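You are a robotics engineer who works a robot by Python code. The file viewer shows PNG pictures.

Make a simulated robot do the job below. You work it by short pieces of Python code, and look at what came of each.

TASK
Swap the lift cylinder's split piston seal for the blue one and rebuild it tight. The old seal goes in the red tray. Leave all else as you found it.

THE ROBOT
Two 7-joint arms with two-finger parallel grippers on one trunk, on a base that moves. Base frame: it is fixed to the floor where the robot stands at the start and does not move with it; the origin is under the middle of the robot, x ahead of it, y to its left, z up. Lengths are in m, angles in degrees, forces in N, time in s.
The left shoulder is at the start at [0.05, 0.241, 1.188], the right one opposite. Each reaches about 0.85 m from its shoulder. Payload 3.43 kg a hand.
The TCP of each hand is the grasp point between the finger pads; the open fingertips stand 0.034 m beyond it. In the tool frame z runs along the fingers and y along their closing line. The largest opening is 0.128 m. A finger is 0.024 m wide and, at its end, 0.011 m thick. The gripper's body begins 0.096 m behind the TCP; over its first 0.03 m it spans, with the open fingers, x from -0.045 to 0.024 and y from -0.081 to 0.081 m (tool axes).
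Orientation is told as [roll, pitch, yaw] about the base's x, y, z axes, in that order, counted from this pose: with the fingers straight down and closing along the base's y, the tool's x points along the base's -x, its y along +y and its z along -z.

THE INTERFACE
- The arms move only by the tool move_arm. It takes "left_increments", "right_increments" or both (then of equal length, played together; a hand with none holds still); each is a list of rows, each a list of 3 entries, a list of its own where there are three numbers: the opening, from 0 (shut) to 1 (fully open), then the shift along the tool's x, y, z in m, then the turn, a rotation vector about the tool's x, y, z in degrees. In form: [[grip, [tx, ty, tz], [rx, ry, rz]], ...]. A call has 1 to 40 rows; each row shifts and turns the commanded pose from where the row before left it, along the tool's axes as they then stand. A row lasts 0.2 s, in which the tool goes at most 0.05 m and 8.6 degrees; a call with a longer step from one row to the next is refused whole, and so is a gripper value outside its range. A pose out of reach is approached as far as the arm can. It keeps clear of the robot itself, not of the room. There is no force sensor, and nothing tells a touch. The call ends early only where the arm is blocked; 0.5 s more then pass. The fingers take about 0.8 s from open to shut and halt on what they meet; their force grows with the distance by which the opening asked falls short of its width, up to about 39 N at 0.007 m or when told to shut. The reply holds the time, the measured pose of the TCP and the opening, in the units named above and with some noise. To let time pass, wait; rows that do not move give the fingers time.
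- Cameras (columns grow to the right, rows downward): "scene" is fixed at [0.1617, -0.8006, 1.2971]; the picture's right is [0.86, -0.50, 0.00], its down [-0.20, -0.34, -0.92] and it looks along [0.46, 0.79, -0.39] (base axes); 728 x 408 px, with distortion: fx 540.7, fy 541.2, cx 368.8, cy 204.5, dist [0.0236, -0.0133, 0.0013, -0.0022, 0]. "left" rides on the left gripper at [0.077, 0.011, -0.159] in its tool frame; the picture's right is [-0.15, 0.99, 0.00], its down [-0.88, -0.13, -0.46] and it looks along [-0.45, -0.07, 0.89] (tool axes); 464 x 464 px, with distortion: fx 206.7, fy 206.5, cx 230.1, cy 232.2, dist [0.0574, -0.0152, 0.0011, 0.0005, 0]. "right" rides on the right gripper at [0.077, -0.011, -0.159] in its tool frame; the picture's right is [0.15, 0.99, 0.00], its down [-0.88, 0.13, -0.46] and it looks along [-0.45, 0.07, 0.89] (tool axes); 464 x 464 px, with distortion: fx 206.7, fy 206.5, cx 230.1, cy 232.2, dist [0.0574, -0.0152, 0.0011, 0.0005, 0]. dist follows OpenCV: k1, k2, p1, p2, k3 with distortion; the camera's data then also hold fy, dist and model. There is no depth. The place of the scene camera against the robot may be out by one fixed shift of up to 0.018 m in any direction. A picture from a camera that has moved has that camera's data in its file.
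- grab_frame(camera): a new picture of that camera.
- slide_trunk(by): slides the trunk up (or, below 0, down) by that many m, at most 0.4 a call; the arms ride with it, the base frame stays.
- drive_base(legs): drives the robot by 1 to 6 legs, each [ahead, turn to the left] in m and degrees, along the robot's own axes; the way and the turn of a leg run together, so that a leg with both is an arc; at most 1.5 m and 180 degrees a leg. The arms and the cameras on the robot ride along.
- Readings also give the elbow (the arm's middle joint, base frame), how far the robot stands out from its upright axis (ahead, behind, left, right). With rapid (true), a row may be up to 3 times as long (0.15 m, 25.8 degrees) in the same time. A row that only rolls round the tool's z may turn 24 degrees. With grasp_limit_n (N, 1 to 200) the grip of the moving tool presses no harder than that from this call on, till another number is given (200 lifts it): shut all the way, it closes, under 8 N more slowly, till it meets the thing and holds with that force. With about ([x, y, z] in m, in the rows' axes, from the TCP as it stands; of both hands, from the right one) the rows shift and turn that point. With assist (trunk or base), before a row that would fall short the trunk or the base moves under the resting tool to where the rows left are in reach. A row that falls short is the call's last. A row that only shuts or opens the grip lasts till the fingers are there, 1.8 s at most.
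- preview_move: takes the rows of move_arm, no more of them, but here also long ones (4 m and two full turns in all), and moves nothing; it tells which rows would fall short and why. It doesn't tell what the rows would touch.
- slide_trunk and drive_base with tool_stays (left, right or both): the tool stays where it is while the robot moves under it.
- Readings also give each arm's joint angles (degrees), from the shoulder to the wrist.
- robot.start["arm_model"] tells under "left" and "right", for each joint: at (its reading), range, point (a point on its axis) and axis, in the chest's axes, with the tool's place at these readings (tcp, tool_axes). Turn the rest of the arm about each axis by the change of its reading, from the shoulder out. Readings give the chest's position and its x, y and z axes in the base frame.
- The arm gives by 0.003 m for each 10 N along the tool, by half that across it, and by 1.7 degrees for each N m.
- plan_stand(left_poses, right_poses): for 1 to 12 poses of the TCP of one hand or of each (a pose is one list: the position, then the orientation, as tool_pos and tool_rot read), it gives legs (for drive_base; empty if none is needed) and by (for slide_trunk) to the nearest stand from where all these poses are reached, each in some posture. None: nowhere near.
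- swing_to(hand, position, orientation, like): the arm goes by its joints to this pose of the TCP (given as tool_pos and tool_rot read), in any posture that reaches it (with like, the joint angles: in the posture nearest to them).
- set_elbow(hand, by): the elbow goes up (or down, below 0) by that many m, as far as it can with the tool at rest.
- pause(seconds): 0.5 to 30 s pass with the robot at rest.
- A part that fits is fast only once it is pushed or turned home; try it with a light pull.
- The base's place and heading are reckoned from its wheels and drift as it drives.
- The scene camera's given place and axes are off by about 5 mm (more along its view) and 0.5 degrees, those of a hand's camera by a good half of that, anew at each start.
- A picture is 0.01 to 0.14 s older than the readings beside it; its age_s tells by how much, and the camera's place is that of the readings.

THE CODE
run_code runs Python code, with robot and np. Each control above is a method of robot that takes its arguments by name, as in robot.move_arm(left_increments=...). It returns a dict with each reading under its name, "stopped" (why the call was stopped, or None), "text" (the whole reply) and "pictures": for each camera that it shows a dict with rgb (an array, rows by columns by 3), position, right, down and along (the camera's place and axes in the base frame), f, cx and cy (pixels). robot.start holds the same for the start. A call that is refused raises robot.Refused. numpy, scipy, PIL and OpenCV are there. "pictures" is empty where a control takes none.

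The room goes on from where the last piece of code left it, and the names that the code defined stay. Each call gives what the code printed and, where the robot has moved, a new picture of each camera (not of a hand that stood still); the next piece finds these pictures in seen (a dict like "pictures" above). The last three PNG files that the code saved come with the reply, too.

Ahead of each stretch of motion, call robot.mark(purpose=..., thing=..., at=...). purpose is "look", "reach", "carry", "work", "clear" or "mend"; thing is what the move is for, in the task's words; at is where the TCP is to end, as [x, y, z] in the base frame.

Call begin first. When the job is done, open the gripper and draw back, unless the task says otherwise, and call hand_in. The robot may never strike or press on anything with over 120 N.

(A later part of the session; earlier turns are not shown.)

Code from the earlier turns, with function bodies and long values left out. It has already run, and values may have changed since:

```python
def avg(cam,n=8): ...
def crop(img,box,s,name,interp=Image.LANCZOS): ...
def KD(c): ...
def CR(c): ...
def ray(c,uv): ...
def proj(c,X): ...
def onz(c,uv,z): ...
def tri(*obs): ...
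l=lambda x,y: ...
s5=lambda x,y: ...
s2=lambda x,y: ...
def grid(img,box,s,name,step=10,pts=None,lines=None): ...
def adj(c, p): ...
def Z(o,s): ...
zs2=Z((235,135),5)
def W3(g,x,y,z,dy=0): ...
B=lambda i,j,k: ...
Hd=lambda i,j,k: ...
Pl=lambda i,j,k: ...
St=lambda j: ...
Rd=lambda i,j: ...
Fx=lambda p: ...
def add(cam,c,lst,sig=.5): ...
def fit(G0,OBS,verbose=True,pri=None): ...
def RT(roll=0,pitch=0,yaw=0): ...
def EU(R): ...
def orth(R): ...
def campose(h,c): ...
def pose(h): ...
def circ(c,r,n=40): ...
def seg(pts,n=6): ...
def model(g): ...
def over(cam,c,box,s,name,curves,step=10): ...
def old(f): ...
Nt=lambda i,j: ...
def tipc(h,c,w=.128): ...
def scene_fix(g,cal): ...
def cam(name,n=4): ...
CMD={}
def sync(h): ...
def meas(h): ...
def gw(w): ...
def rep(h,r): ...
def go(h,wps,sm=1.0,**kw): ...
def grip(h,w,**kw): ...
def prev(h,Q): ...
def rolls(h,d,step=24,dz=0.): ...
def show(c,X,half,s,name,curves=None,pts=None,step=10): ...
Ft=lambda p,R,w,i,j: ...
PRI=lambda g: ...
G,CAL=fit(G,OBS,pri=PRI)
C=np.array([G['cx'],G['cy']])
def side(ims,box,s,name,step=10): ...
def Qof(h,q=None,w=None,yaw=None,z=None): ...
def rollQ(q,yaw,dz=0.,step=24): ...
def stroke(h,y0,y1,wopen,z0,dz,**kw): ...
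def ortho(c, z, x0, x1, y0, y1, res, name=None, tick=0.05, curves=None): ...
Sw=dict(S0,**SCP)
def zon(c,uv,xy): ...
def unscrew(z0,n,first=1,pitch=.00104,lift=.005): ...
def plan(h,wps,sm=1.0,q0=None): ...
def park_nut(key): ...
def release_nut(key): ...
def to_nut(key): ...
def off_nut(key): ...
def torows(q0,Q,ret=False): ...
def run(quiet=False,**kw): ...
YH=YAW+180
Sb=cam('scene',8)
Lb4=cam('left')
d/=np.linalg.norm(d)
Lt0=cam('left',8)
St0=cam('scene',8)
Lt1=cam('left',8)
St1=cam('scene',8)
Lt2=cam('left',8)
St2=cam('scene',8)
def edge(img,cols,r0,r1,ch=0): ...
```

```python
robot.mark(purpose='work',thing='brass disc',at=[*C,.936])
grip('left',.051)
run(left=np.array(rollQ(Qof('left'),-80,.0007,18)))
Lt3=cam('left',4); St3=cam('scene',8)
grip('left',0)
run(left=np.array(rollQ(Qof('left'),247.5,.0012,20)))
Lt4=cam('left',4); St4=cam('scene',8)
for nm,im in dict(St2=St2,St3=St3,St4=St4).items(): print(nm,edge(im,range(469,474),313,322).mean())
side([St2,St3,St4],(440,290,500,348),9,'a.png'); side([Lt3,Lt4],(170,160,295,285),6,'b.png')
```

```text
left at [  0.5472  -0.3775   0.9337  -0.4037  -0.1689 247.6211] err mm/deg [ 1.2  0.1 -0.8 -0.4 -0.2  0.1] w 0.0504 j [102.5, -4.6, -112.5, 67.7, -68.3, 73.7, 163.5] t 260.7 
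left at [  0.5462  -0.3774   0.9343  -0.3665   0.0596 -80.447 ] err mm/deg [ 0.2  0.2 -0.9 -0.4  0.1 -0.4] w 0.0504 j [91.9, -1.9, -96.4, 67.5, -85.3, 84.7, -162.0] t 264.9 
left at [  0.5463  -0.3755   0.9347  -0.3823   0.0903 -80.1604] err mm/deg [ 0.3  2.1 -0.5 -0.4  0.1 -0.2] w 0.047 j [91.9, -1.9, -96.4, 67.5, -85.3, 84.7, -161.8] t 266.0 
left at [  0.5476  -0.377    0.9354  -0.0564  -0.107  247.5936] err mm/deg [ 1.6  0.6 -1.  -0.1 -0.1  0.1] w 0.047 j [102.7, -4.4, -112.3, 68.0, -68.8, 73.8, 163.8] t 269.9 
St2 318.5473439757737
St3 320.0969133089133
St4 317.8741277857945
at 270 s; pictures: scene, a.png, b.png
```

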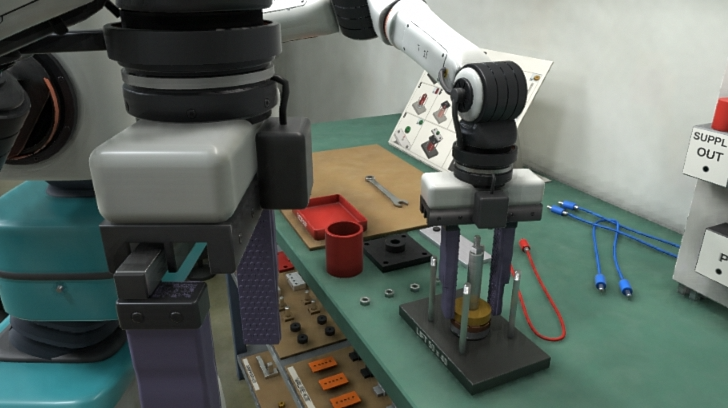

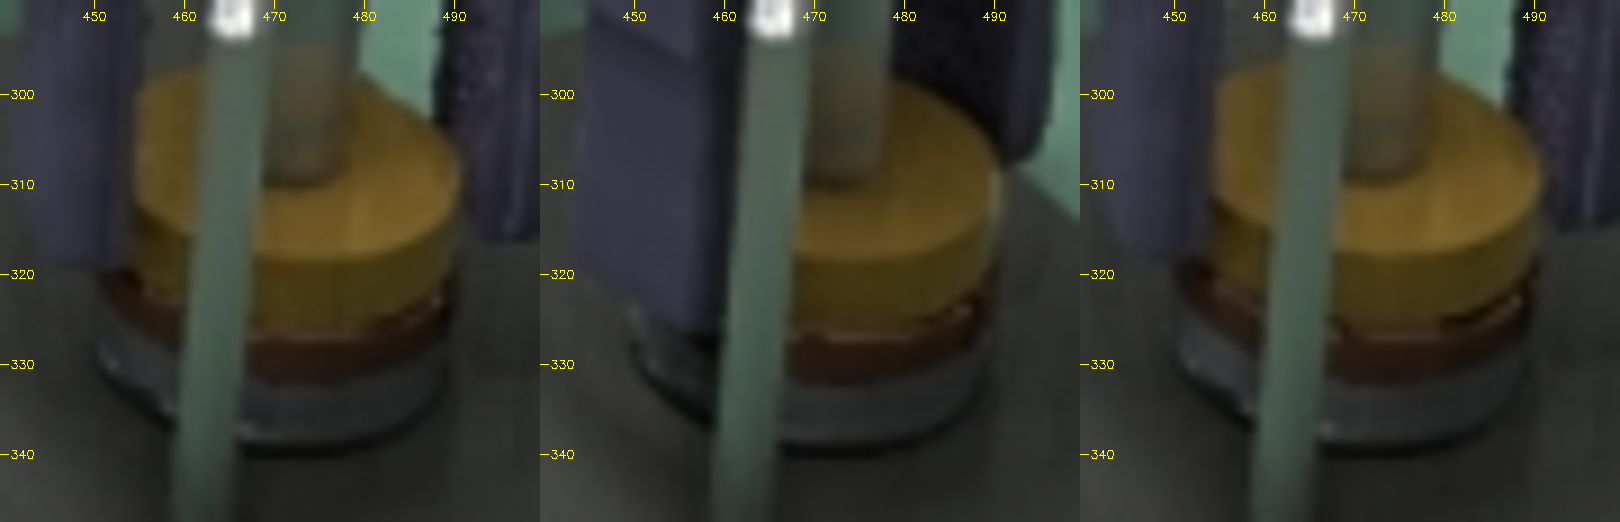

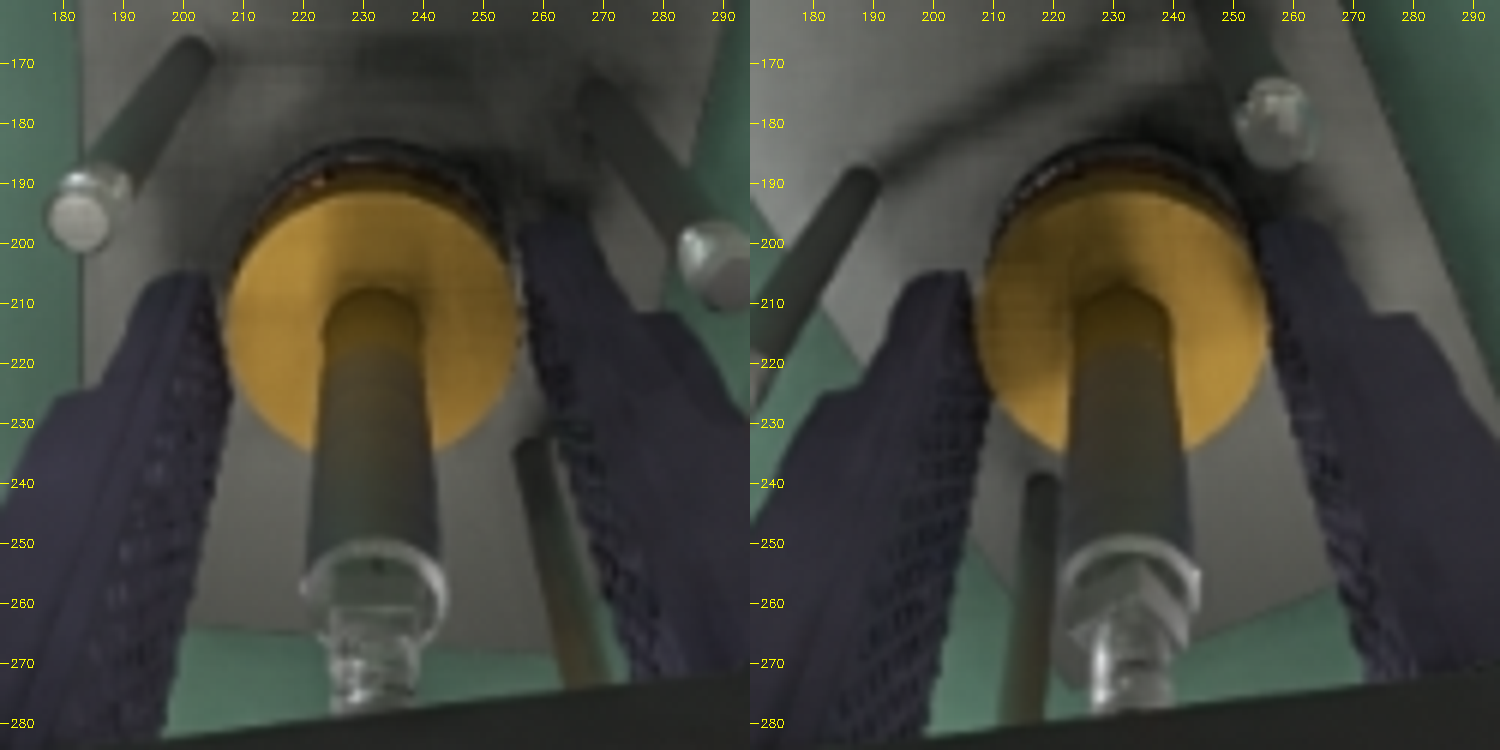

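```python
zb0=.9364
def brass_stroke(z,dz=.0011):
    Q=[Qof('left',z=z)] if CMD['left'][2]-z>.001 else []
    Q+=[Qof('left',Q[-1] if Q else None,w=.051)]; Q+=rollQ(Q[-1],-84,z-Q[-1][2],22)
    Q.append(Qof('left',Q[-1],w=0)); Q+=rollQ(Q[-1],248,dz,22)
    return run(left=np.array(Q))
brass_stroke(zb0)
St5=cam('scene',6)
run(left=np.array([Qof('left',z=zb0+.0045)]*2))
St6=cam('scene',6)
side([St4,St5,St6],(440,290,500,348),9,'a.png')
```

```text
left at [  0.547   -0.3764   0.9379  -0.0594  -0.2411 247.9924] err mm/deg [ 1.   1.2  0.4 -0.1 -0.2 -0. ] w 0.0473 j [103.3, -4.5, -112.8, 68.0, -67.9, 73.5, 164.0] t 277.9 
left at [  0.547   -0.3764   0.9379  -0.0974  -0.2272 247.8692] err mm/deg [ 1.   1.1 -3.  -0.1 -0.2 -0.1] w 0.0473 j [103.3, -4.4, -112.8, 68.2, -67.9, 73.5, 163.9] t 278.3
at 278 s; pictures: scene, a.png
```

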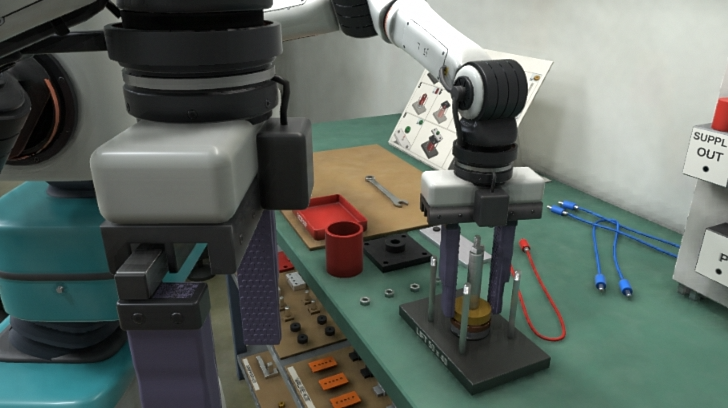

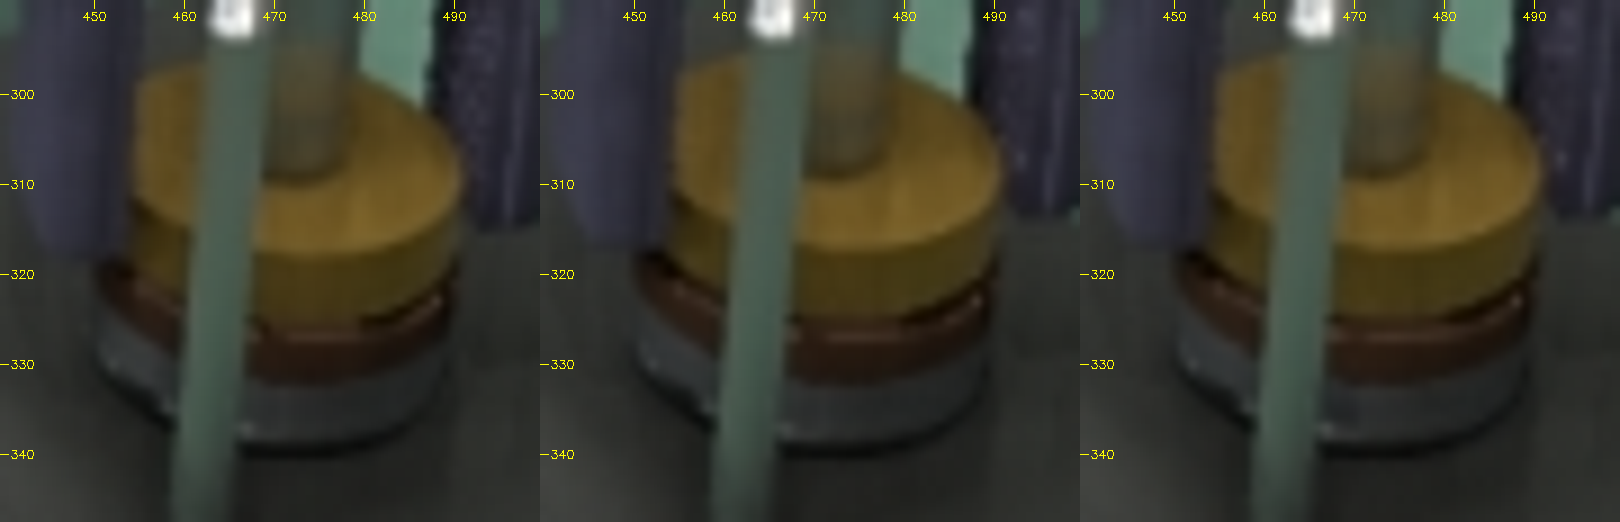

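```python
for nm,im in dict(St2=St2,St4=St4,St5=St5,St6=St6).items(): print(nm,edge(im,range(474,479),314,321).mean())
brass_stroke(.9368,.001)
St7=cam('scene',6)
brass_stroke(.9377,.001)
St8=cam('scene',6)
go('left',[([*C,.9427],None,None,.002)],sm=.6)
St9=cam('scene',6)
side([St7,St8,St9],(440,290,500,348),9,'a.png')
```

```text
St2 318.3673608490275
St4 317.9363748079877
St5 317.2620340305915
St6 317.2405311613751
left at [  0.5478  -0.3771   0.9379  -0.0953   0.026  247.958 ] err mm/deg [ 1.8  0.5  0.1 -0.1  0.  -0. ] w 0.0478 j [102.9, -4.6, -112.3, 67.7, -68.5, 74.2, 164.1] t 286.4 
left at [  0.5462  -0.3774   0.9384  -0.1554  -0.2503 248.3078] err mm/deg [ 0.2  0.1 -0.3 -0.2 -0.3  0.3] w 0.0474 j [102.9, -4.3, -111.8, 68.1, -68.8, 74.4, 164.4] t 294.5 
left at [  0.5467  -0.378    0.9418  -0.297   -0.1603 247.9731] err mm/deg [ 0.7 -0.5 -0.9 -0.3 -0.2 -0. ] w 0.0474 j [103.1, -4.3, -111.5, 67.9, -68.5, 74.9, 164.0] t 295.5
at 295 s; pictures: scene, left, a.png
```

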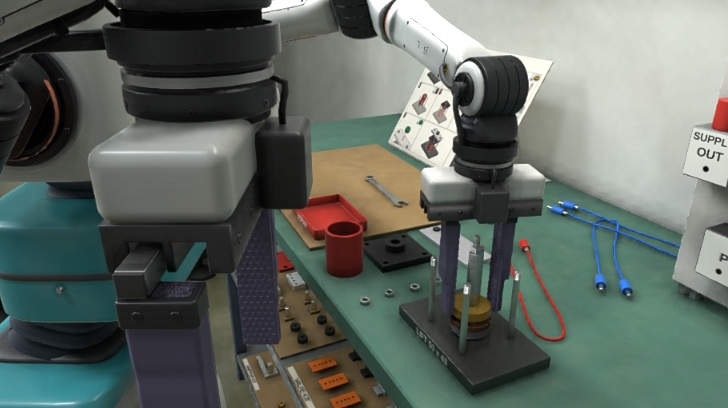

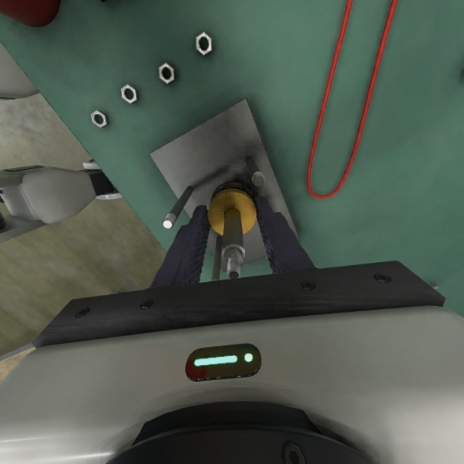

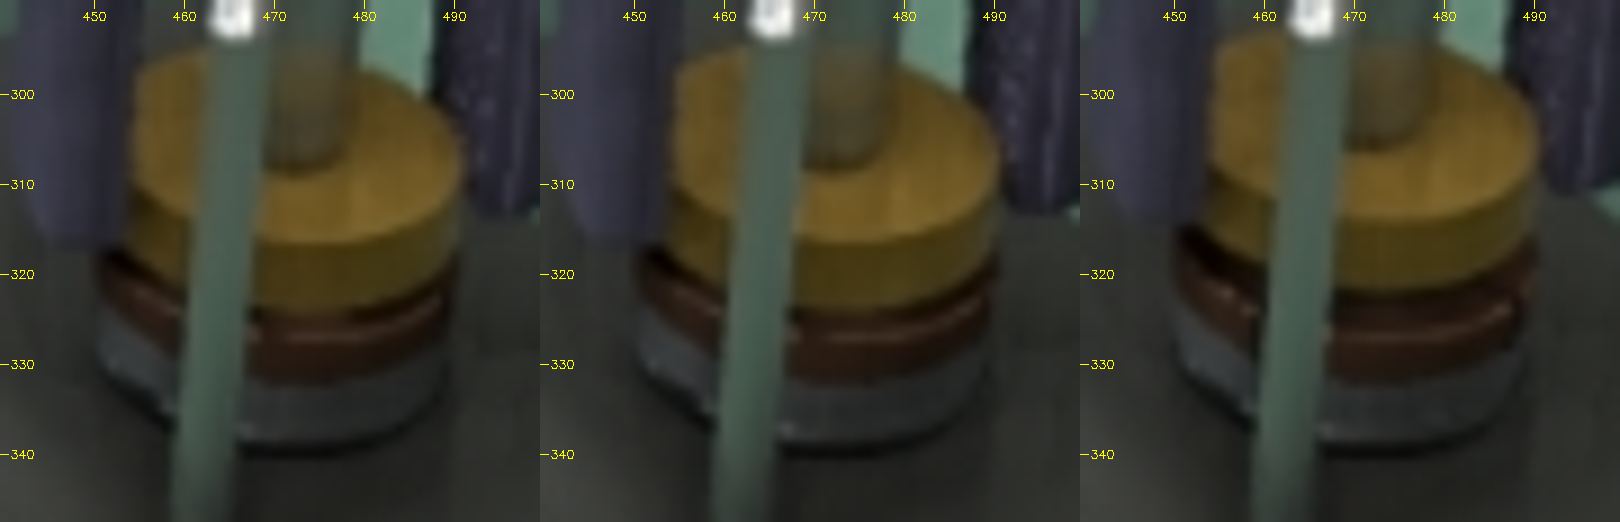

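```python
Lr1=cam('left'); RGq=CMD['left'].copy()
RP=np.array([.648,-.028])
robot.mark(purpose='carry',thing='brass piston nut',at=[*RP,.906])
go('left',[([*C,.965],None,None,.01),([*C,1.02],None,None,.018),([*C,1.062],None,None,.02)],sm=.7)
Sr=cam('scene',8); Lr2=cam('left')
show(Sr,[*C,.95],(60,90),6,'a.png'); show(Sr,[*C,.89],32,16,'b.png',step=5)
```

```text
left at [  0.5464  -0.3781   1.0613  -0.2572  -0.1254 247.8705] err mm/deg [ 0.4 -0.5 -0.7 -0.3 -0.1 -0.1] w 0.0474 j [113.3, -4.2, -104.3, 63.0, -61.8, 87.2, 160.8] t 297.7 
a.png box (413, 186, 533, 366) s 6
b.png box (437, 286, 501, 350) s 16
at 298 s; pictures: scene, left, a.png, b.png
```

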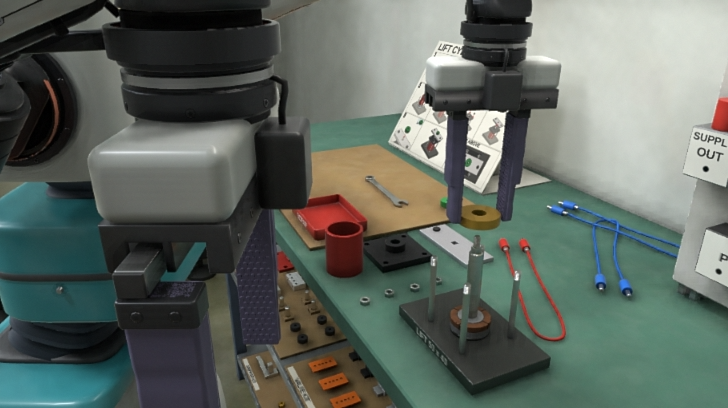

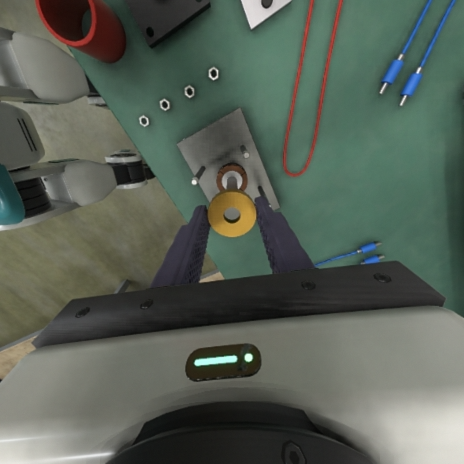

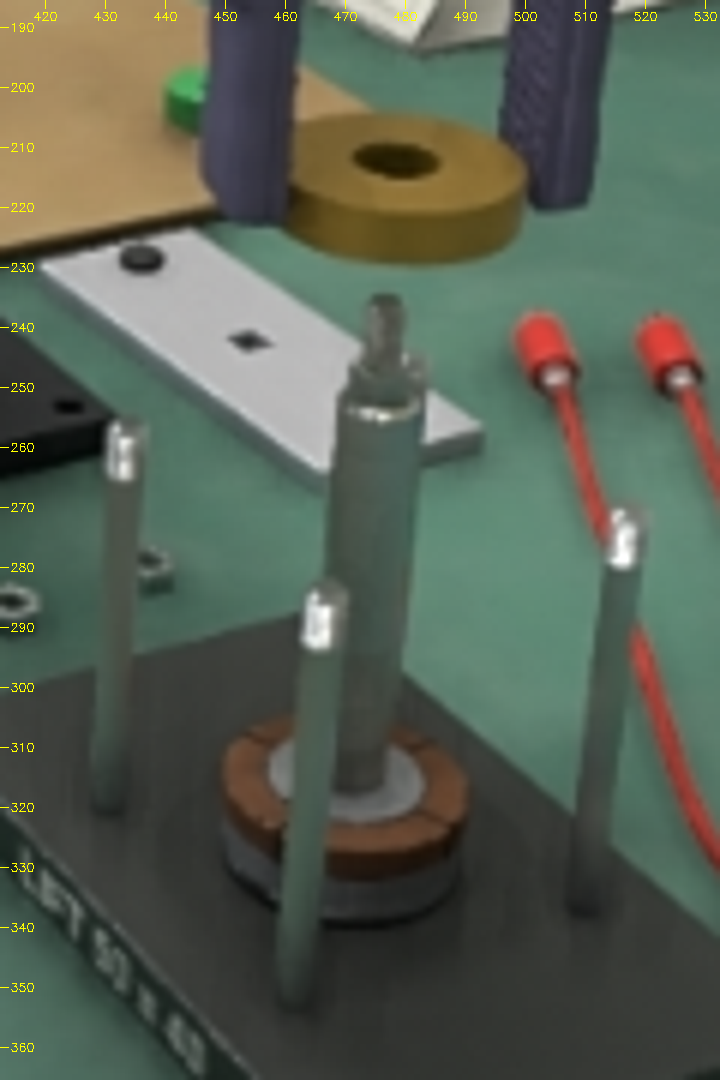

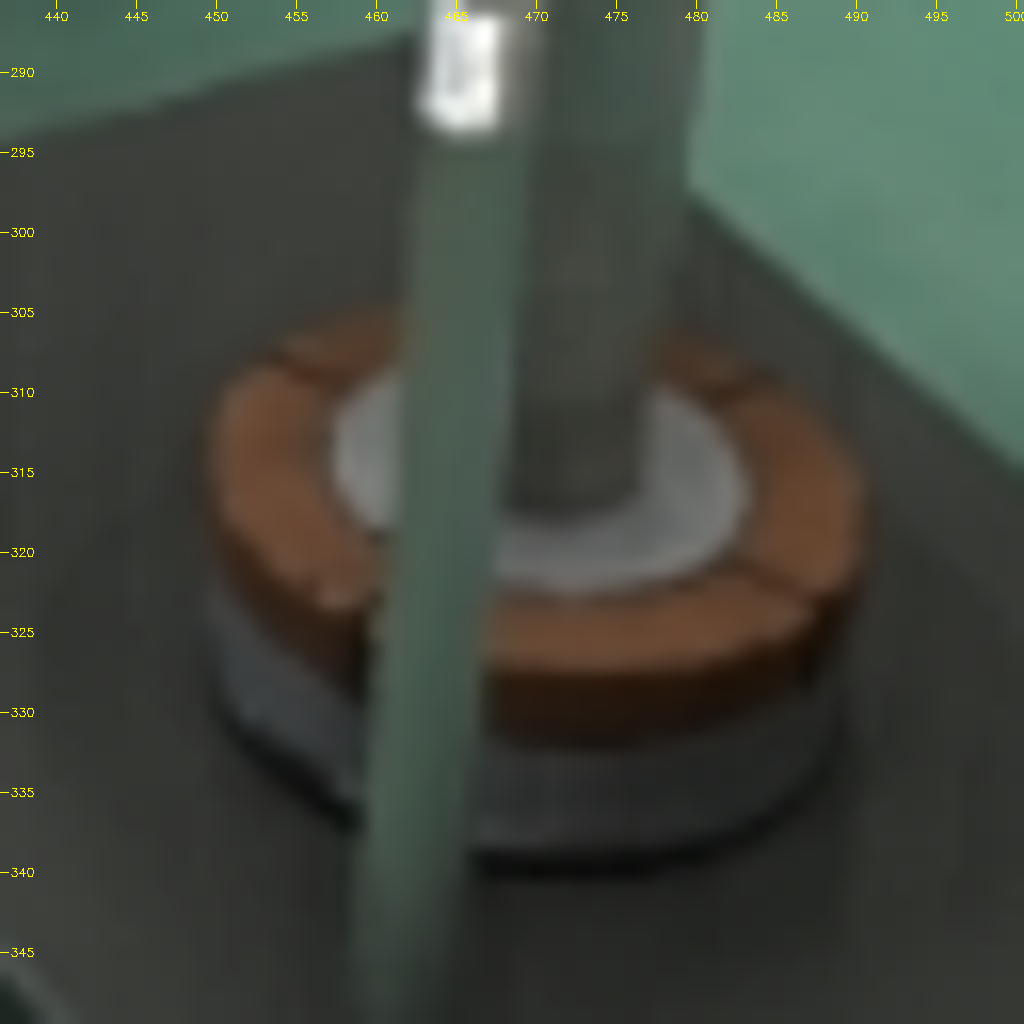

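```python
print('brass bottom',zon(Sr,(480,229.3),C+d*.024), 'top',zon(Sr,(478.3,212),C))
go('left',[([.565,-.30,1.066],232,None,.04),([.63,-.09,1.0],192,None,.05),([*RP,.94],YH+3,None,.04),([*RP,.918],YH,None,.02),([*RP,.9065],YH,None,.006)])
Sr=cam('scene',4); Lr3=cam('left')
show(Sr,[*RP,.87],30,14,'a.png',[circ([*RP,.866],.024)]); side([Lr2,Lr3],(195,175,270,250),9,'b.png')
```

```text
brass bottom [ 0.532  -0.3973  1.0247] top [ 0.5456 -0.3772  1.0349]
left at [  0.6493  -0.0274   0.9057   0.1939  -0.3908 175.46  ] err mm/deg [ 1.3  0.6 -0.8  0.2 -0.4 -0. ] w 0.0474 j [103.0, 62.9, -114.4, 115.5, -89.7, 75.9, 76.1] t 300.8 
a.png box (361, 186, 421, 246) s 14
at 301 s; pictures: scene, left, a.png, b.png
```

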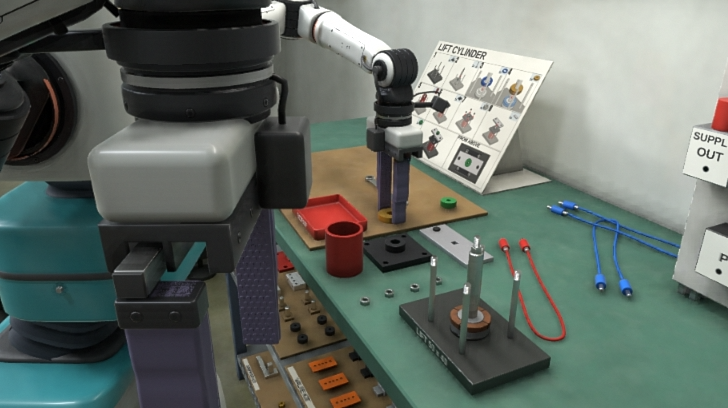

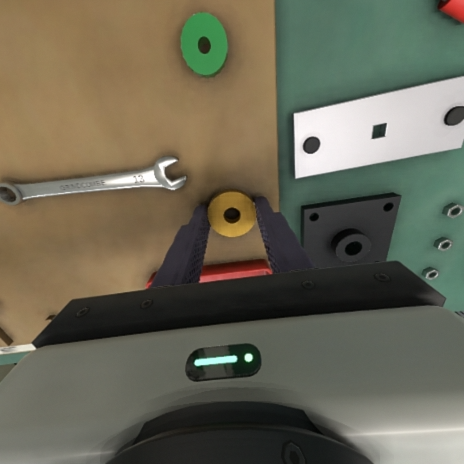

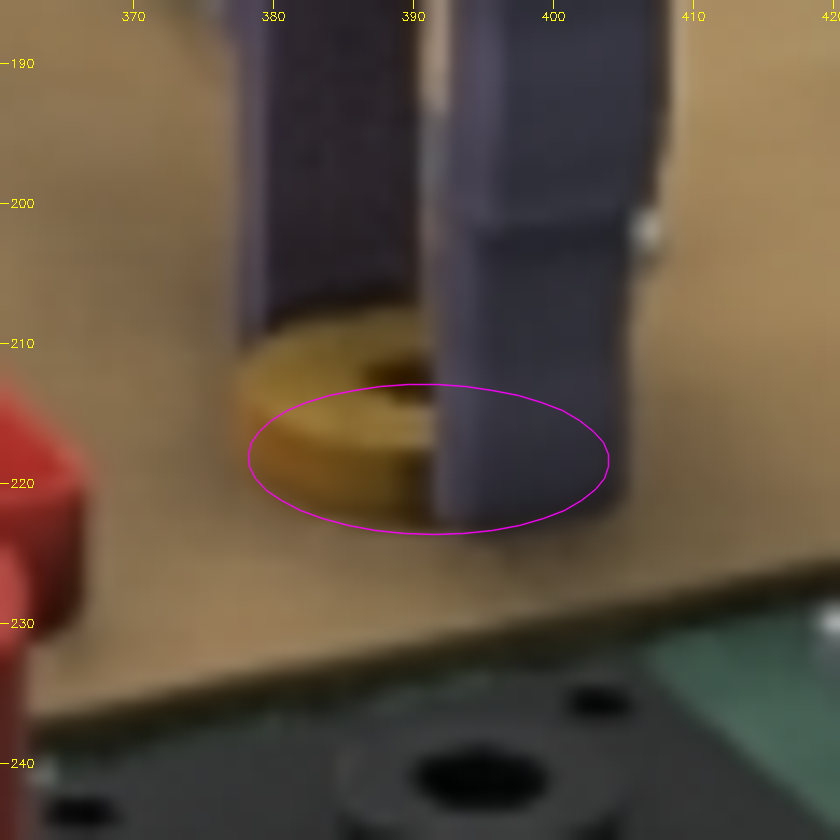

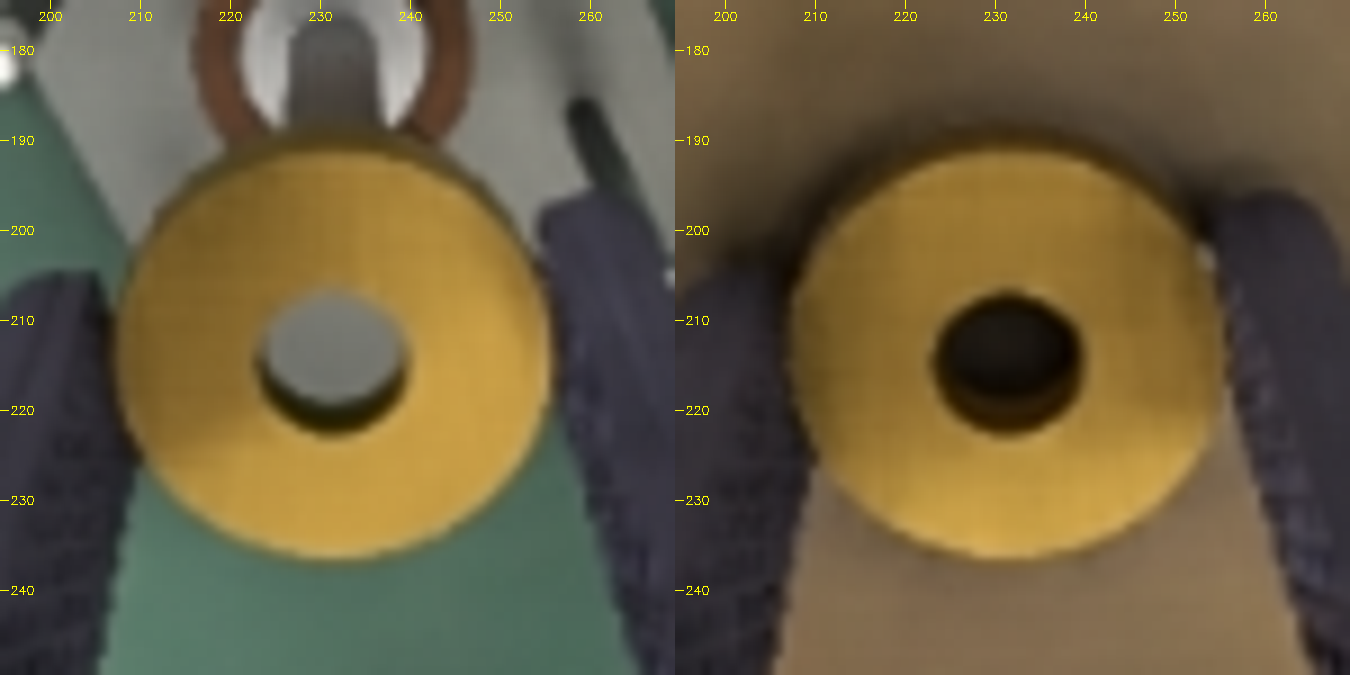

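```python
q=Qof('left',z=.904); run(left=np.array([q,q,Qof('left',q,w=.06)])); Lr4=cam('left'); RPq=CMD['left'].copy()
robot.mark(purpose='reach',thing='old seal',at=[*C,.9245])
go('left',[([*RP,.935],None,None,.025),([.625,-.10,1.02],None,.062,.05),([.556,-.33,1.056],None,.062,.05),([*C,1.05],None,.062,.035),([*C,.955],None,.062,.035),([*C,.925],None,.06,.014)])
Ls=cam('left'); Ss=cam('scene',8)
print('far tip',proj(Ss,W3(G,-.012,.030,.8895)))
show(Ls,[*C,.895],50,10,'a.png',[circ([*C,.895],.0247)]); show(Ss,[*C,.89],32,16,'b.png',[seg([W3(G,-.012,-.030,.8895),W3(G,-.012,-.041,.8895),W3(G,.012,-.041,.8895)]),seg([W3(G,-.012,.041,.8895),W3(G,-.012,.030,.8895),W3(G,.012,.030,.8895)])],step=5)
```

```text
left at [  0.6475  -0.0281   0.9032  -0.0958  -0.3704 175.487 ] err mm/deg [-0.5 -0.1 -0.8 -0.1 -0.4 -0. ] w 0.06 j [102.7, 62.6, -114.5, 115.5, -90.1, 75.8, 76.4] t 301.8 
left at [  0.5453  -0.3784   0.9262  -0.3469  -0.408  175.609 ] err mm/deg [-0.7 -0.8  1.2 -0.3 -0.4  0.1] w 0.06 j [97.6, -3.7, -106.9, 66.9, -75.4, 77.4, 92.7] t 305.6 
far tip [[448.551  309.0946]]
a.png box (180, 162, 280, 262) s 10
b.png box (437, 286, 501, 350) s 16
at 306 s; pictures: scene, left, a.png, b.png
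```

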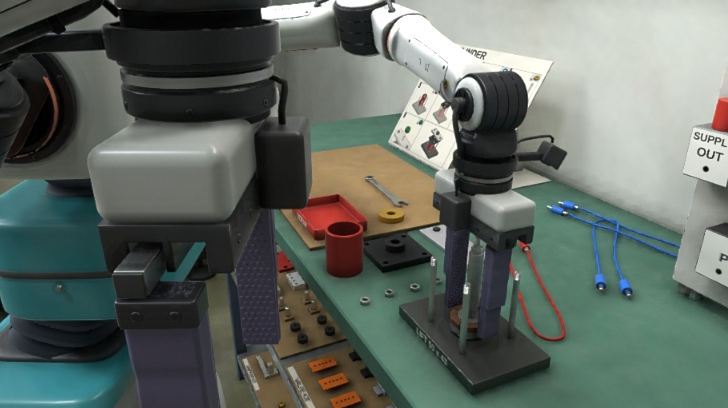

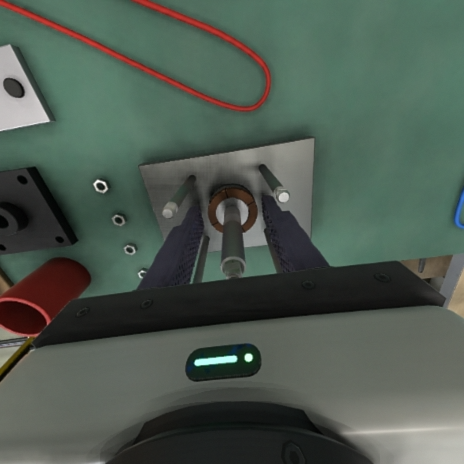

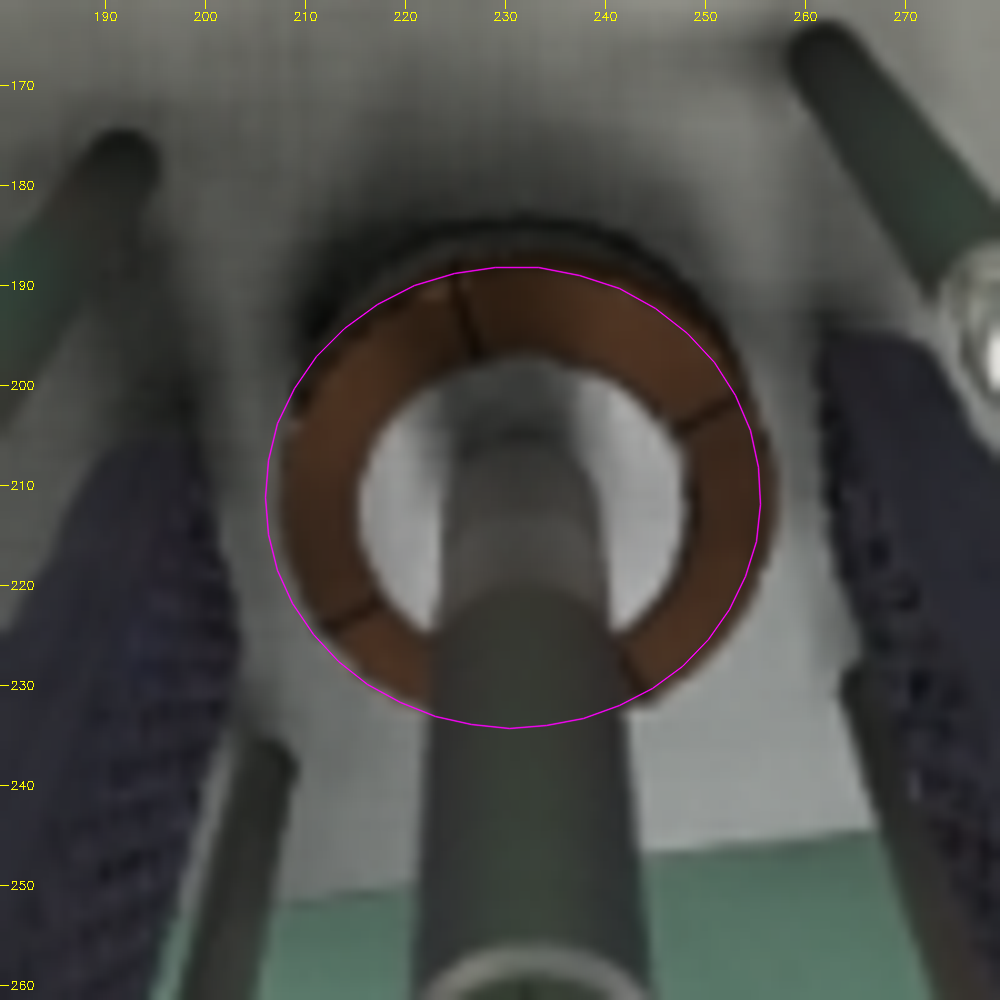

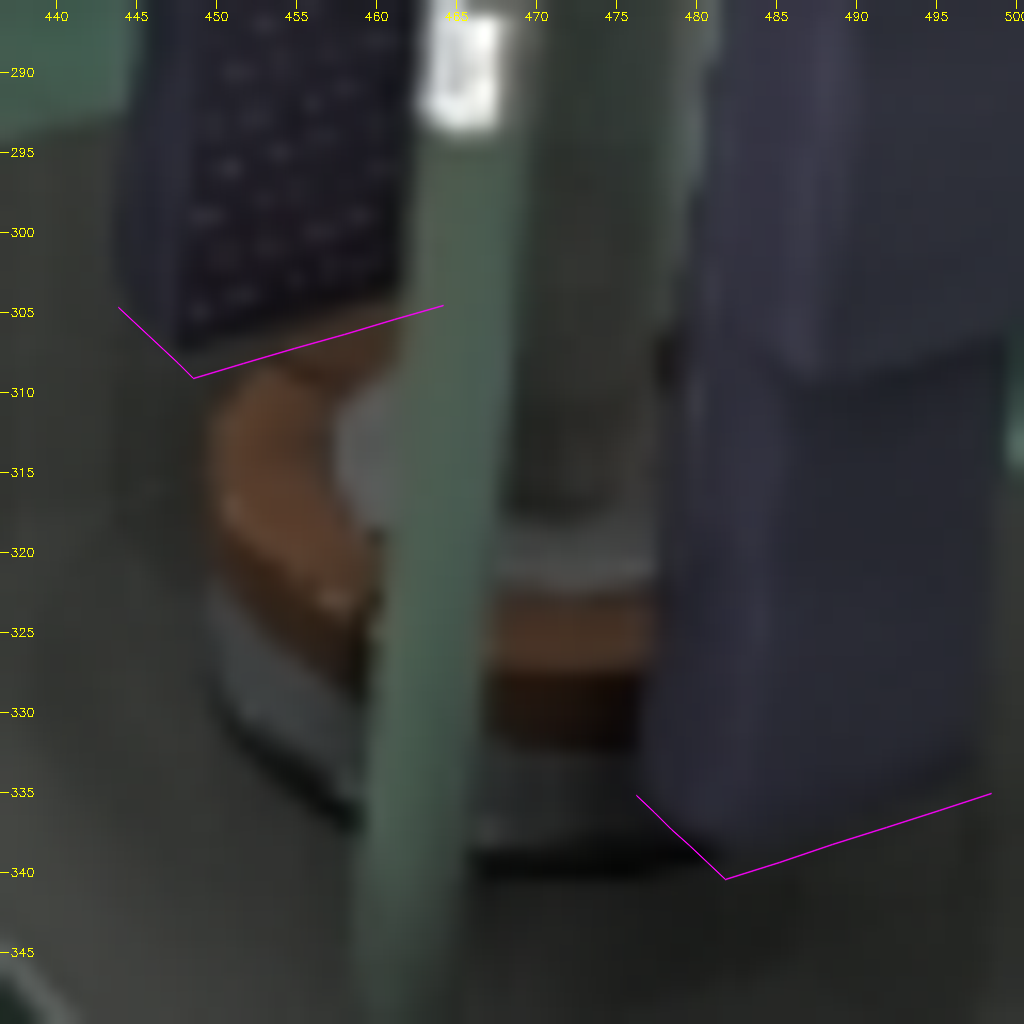

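```python
q=Qof('left',z=.9232); run(left=np.array([q,q,q]),quiet=True)
grip('left',0,grasp_limit_n=20)
Ls0=cam('left'); Ss0=cam('scene',6); SG=CMD['left'].copy()
robot.mark(purpose='carry',thing='old seal',at=[.54,.03,.905])
go('left',[([*C,.933],None,None,.003)],sm=.5)
Ls=cam('left'); Ss=cam('scene',6)
side([Ss0,Ss],(435,285,505,350),11,'a.png'); side([Ls0,Ls],(190,170,275,250),9,'b.png')
```

```text
left at [  0.5449  -0.3778   0.923   -0.2071  -0.4318 175.6023] err mm/deg [-1.1 -0.3 -0.2 -0.2 -0.4  0.1] w 0.0486 j [97.4, -3.7, -107.1, 66.9, -75.6, 77.2, 92.8] t 307.7 
left at [  0.5456  -0.3783   0.9331  -0.2004  -0.394  175.5602] err mm/deg [-0.4 -0.7  0.1 -0.2 -0.4  0.1] w 0.0486 j [98.2, -3.6, -106.5, 67.2, -75.1, 78.0, 92.8] t 308.8
at 309 s; pictures: scene, left, a.png, b.png
```

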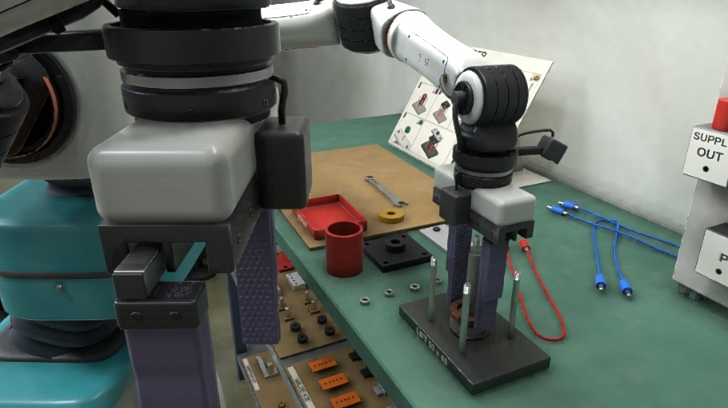

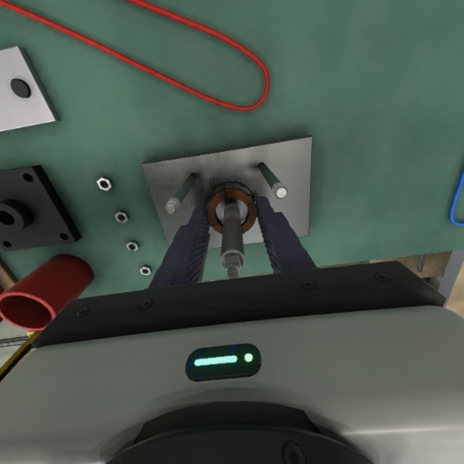

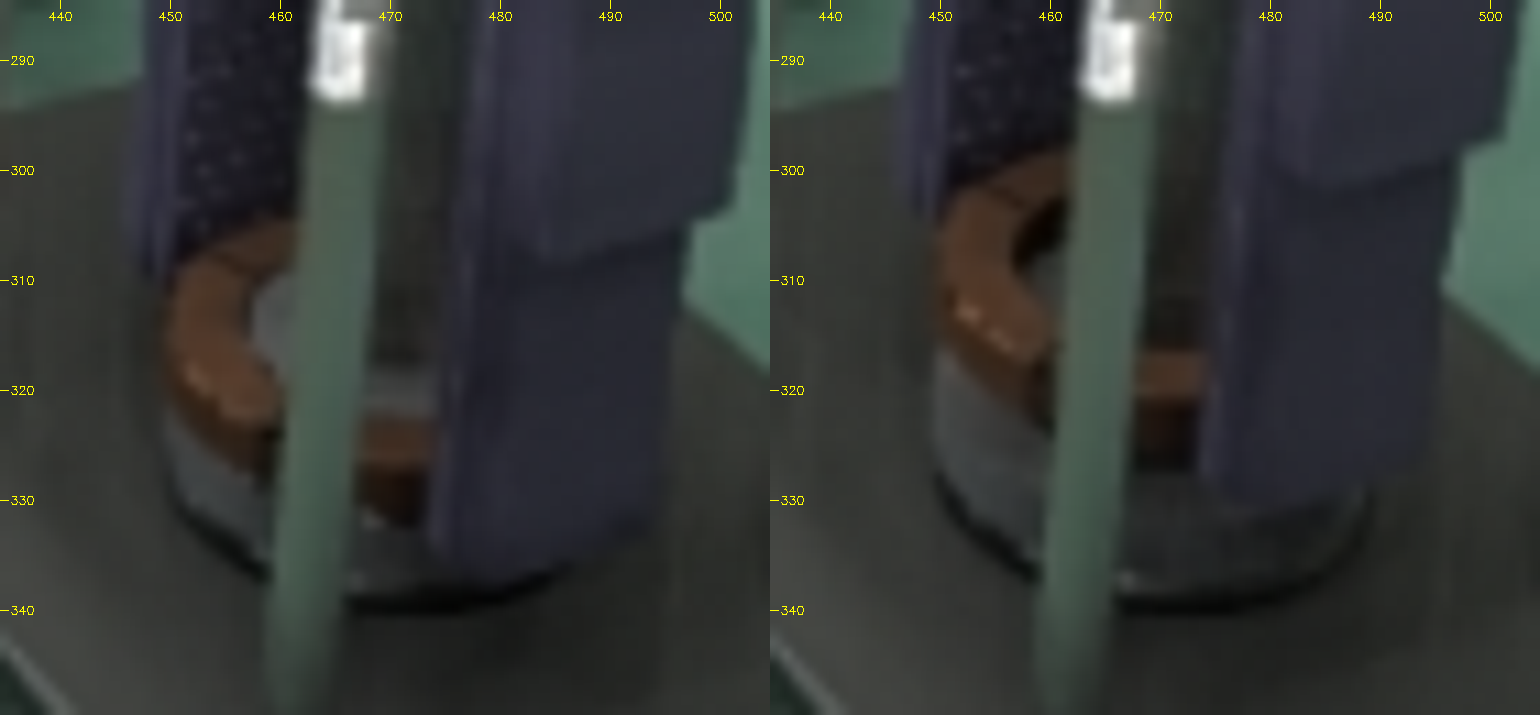

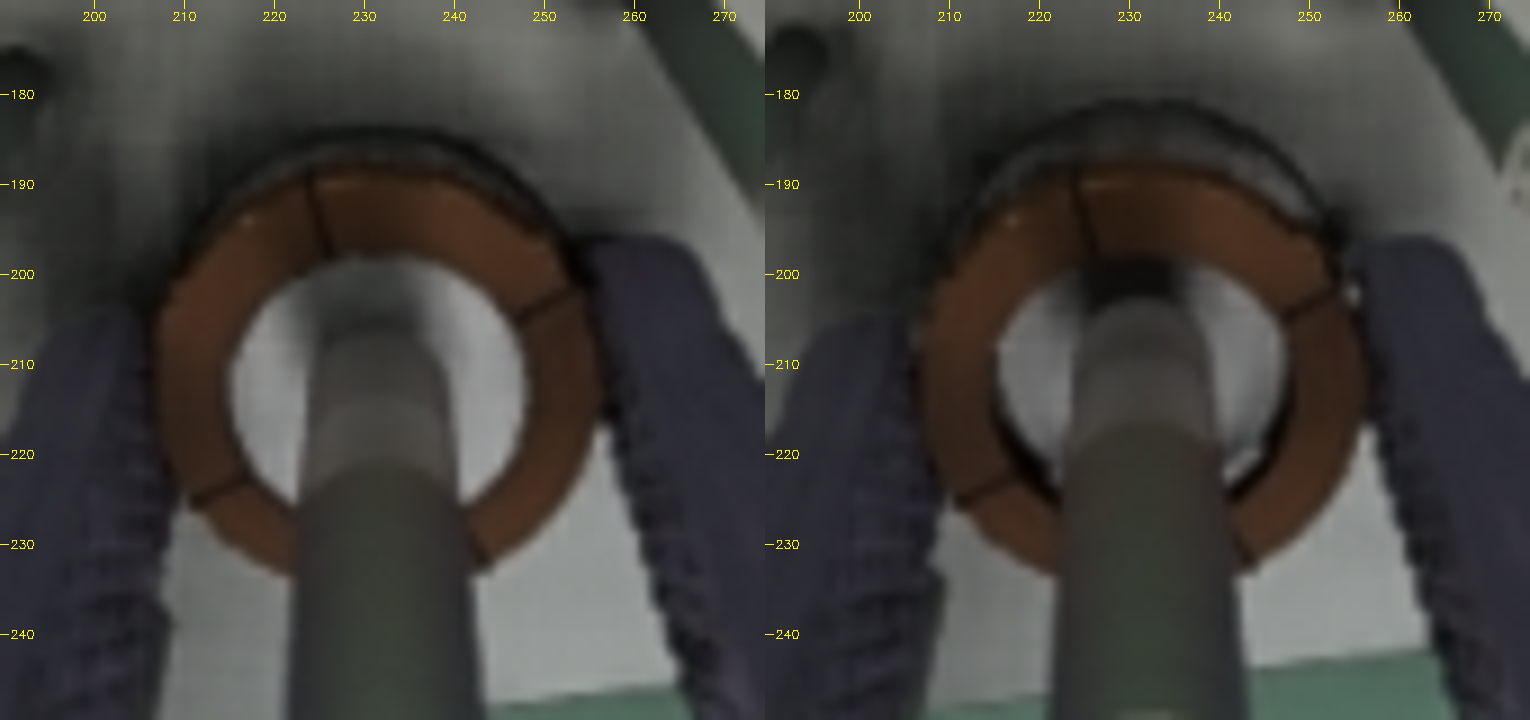

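```python
print([onz(Lb4,uv,.887) for uv in[(128,134),(157,224),(38,240)]])
print('tray rim',[onz(Sw,zs2(*uv),.887) for uv in[(661,420),(518,295),(405,477)]])
print('blue',onz(Sw,zs2(335,163),.873))
TP=np.array([.545,.03]); SP=np.array([.607,.31])
prev('left',np.array([[*C,1.06,0,0,YH,0],[.54,-.1,1.03,0,0,YH,0],[*TP,.96,0,0,YH,0],[*TP,.905,0,0,YH,0],[*TP,.96,0,0,YH,0],[.58,.2,.98,0,0,YH,0],[*SP,.95,0,0,YH,0],[*SP,.90,0,0,YH,0]]))
ortho(Lb4,.887,.47,.63,-.08,.13,.0003,'a.png',tick=.02);
```

```text
[array([ 0.5813, -0.0614,  0.887 ]), array([ 0.4886, -0.0508,  0.887 ]), array([0.5006, 0.0888, 0.887 ])]
tray rim [array([ 0.5854, -0.0467,  0.887 ]), array([0.5948, 0.0847, 0.887 ]), array([ 0.4878, -0.0436,  0.887 ])]
blue [0.6105 0.3055 0.873 ]
every row is in reach
at 309 s; pictures: scene, a.png
```

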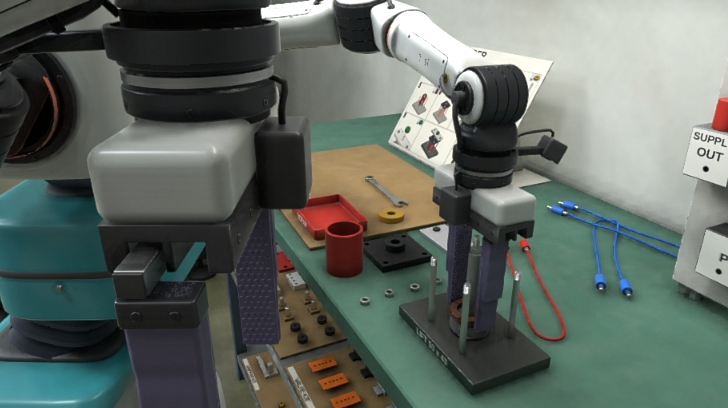

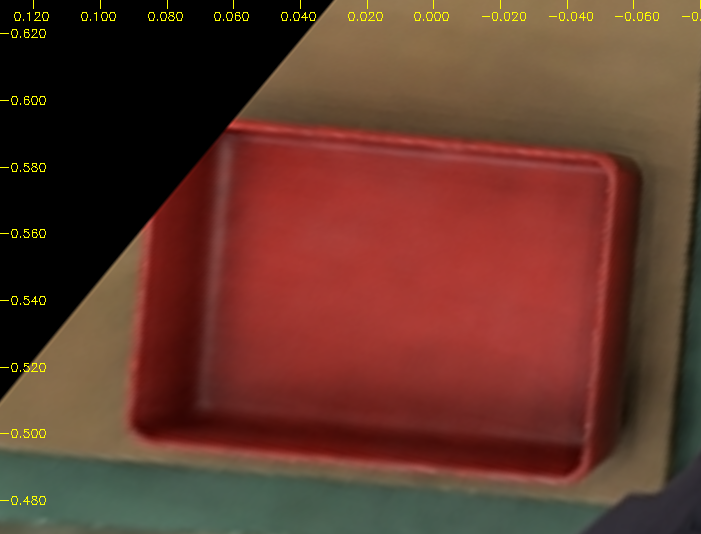

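```python
TP=np.array([.541,.018]); robot.mark(purpose='carry',thing='old seal',at=[*TP,.904])
go('left',[([*C,.96],None,None,.015),([*C,1.05],None,None,.03),([*C,1.062],None,None,.03),([.55,-.30,1.06],None,None,.045),([.55,-.06,1.0],None,None,.05),([*TP,.955],None,None,.045),([*TP,.92],None,None,.025),([*TP,.9045],None,None,.008)])
Ls=cam('left'); Ss=cam('scene',6)
show(Ss,[*C,.89],32,14,'a.png',step=5); show(Ls,[*TP,.87],110,4,'b.png')
```

```text
left at [  0.5402   0.0171   0.905   -0.0854  -0.3771 175.5296] err mm/deg [-0.8 -0.9  0.5 -0.1 -0.4  0. ] w 0.0486 j [104.3, 75.8, -116.8, 140.5, -97.4, 79.2, 89.4] t 312.7 
a.png box (437, 286, 501, 350) s 14
b.png box (120, 101, 340, 321) s 4
at 313 s; pictures: scene, left, a.png, b.png
```

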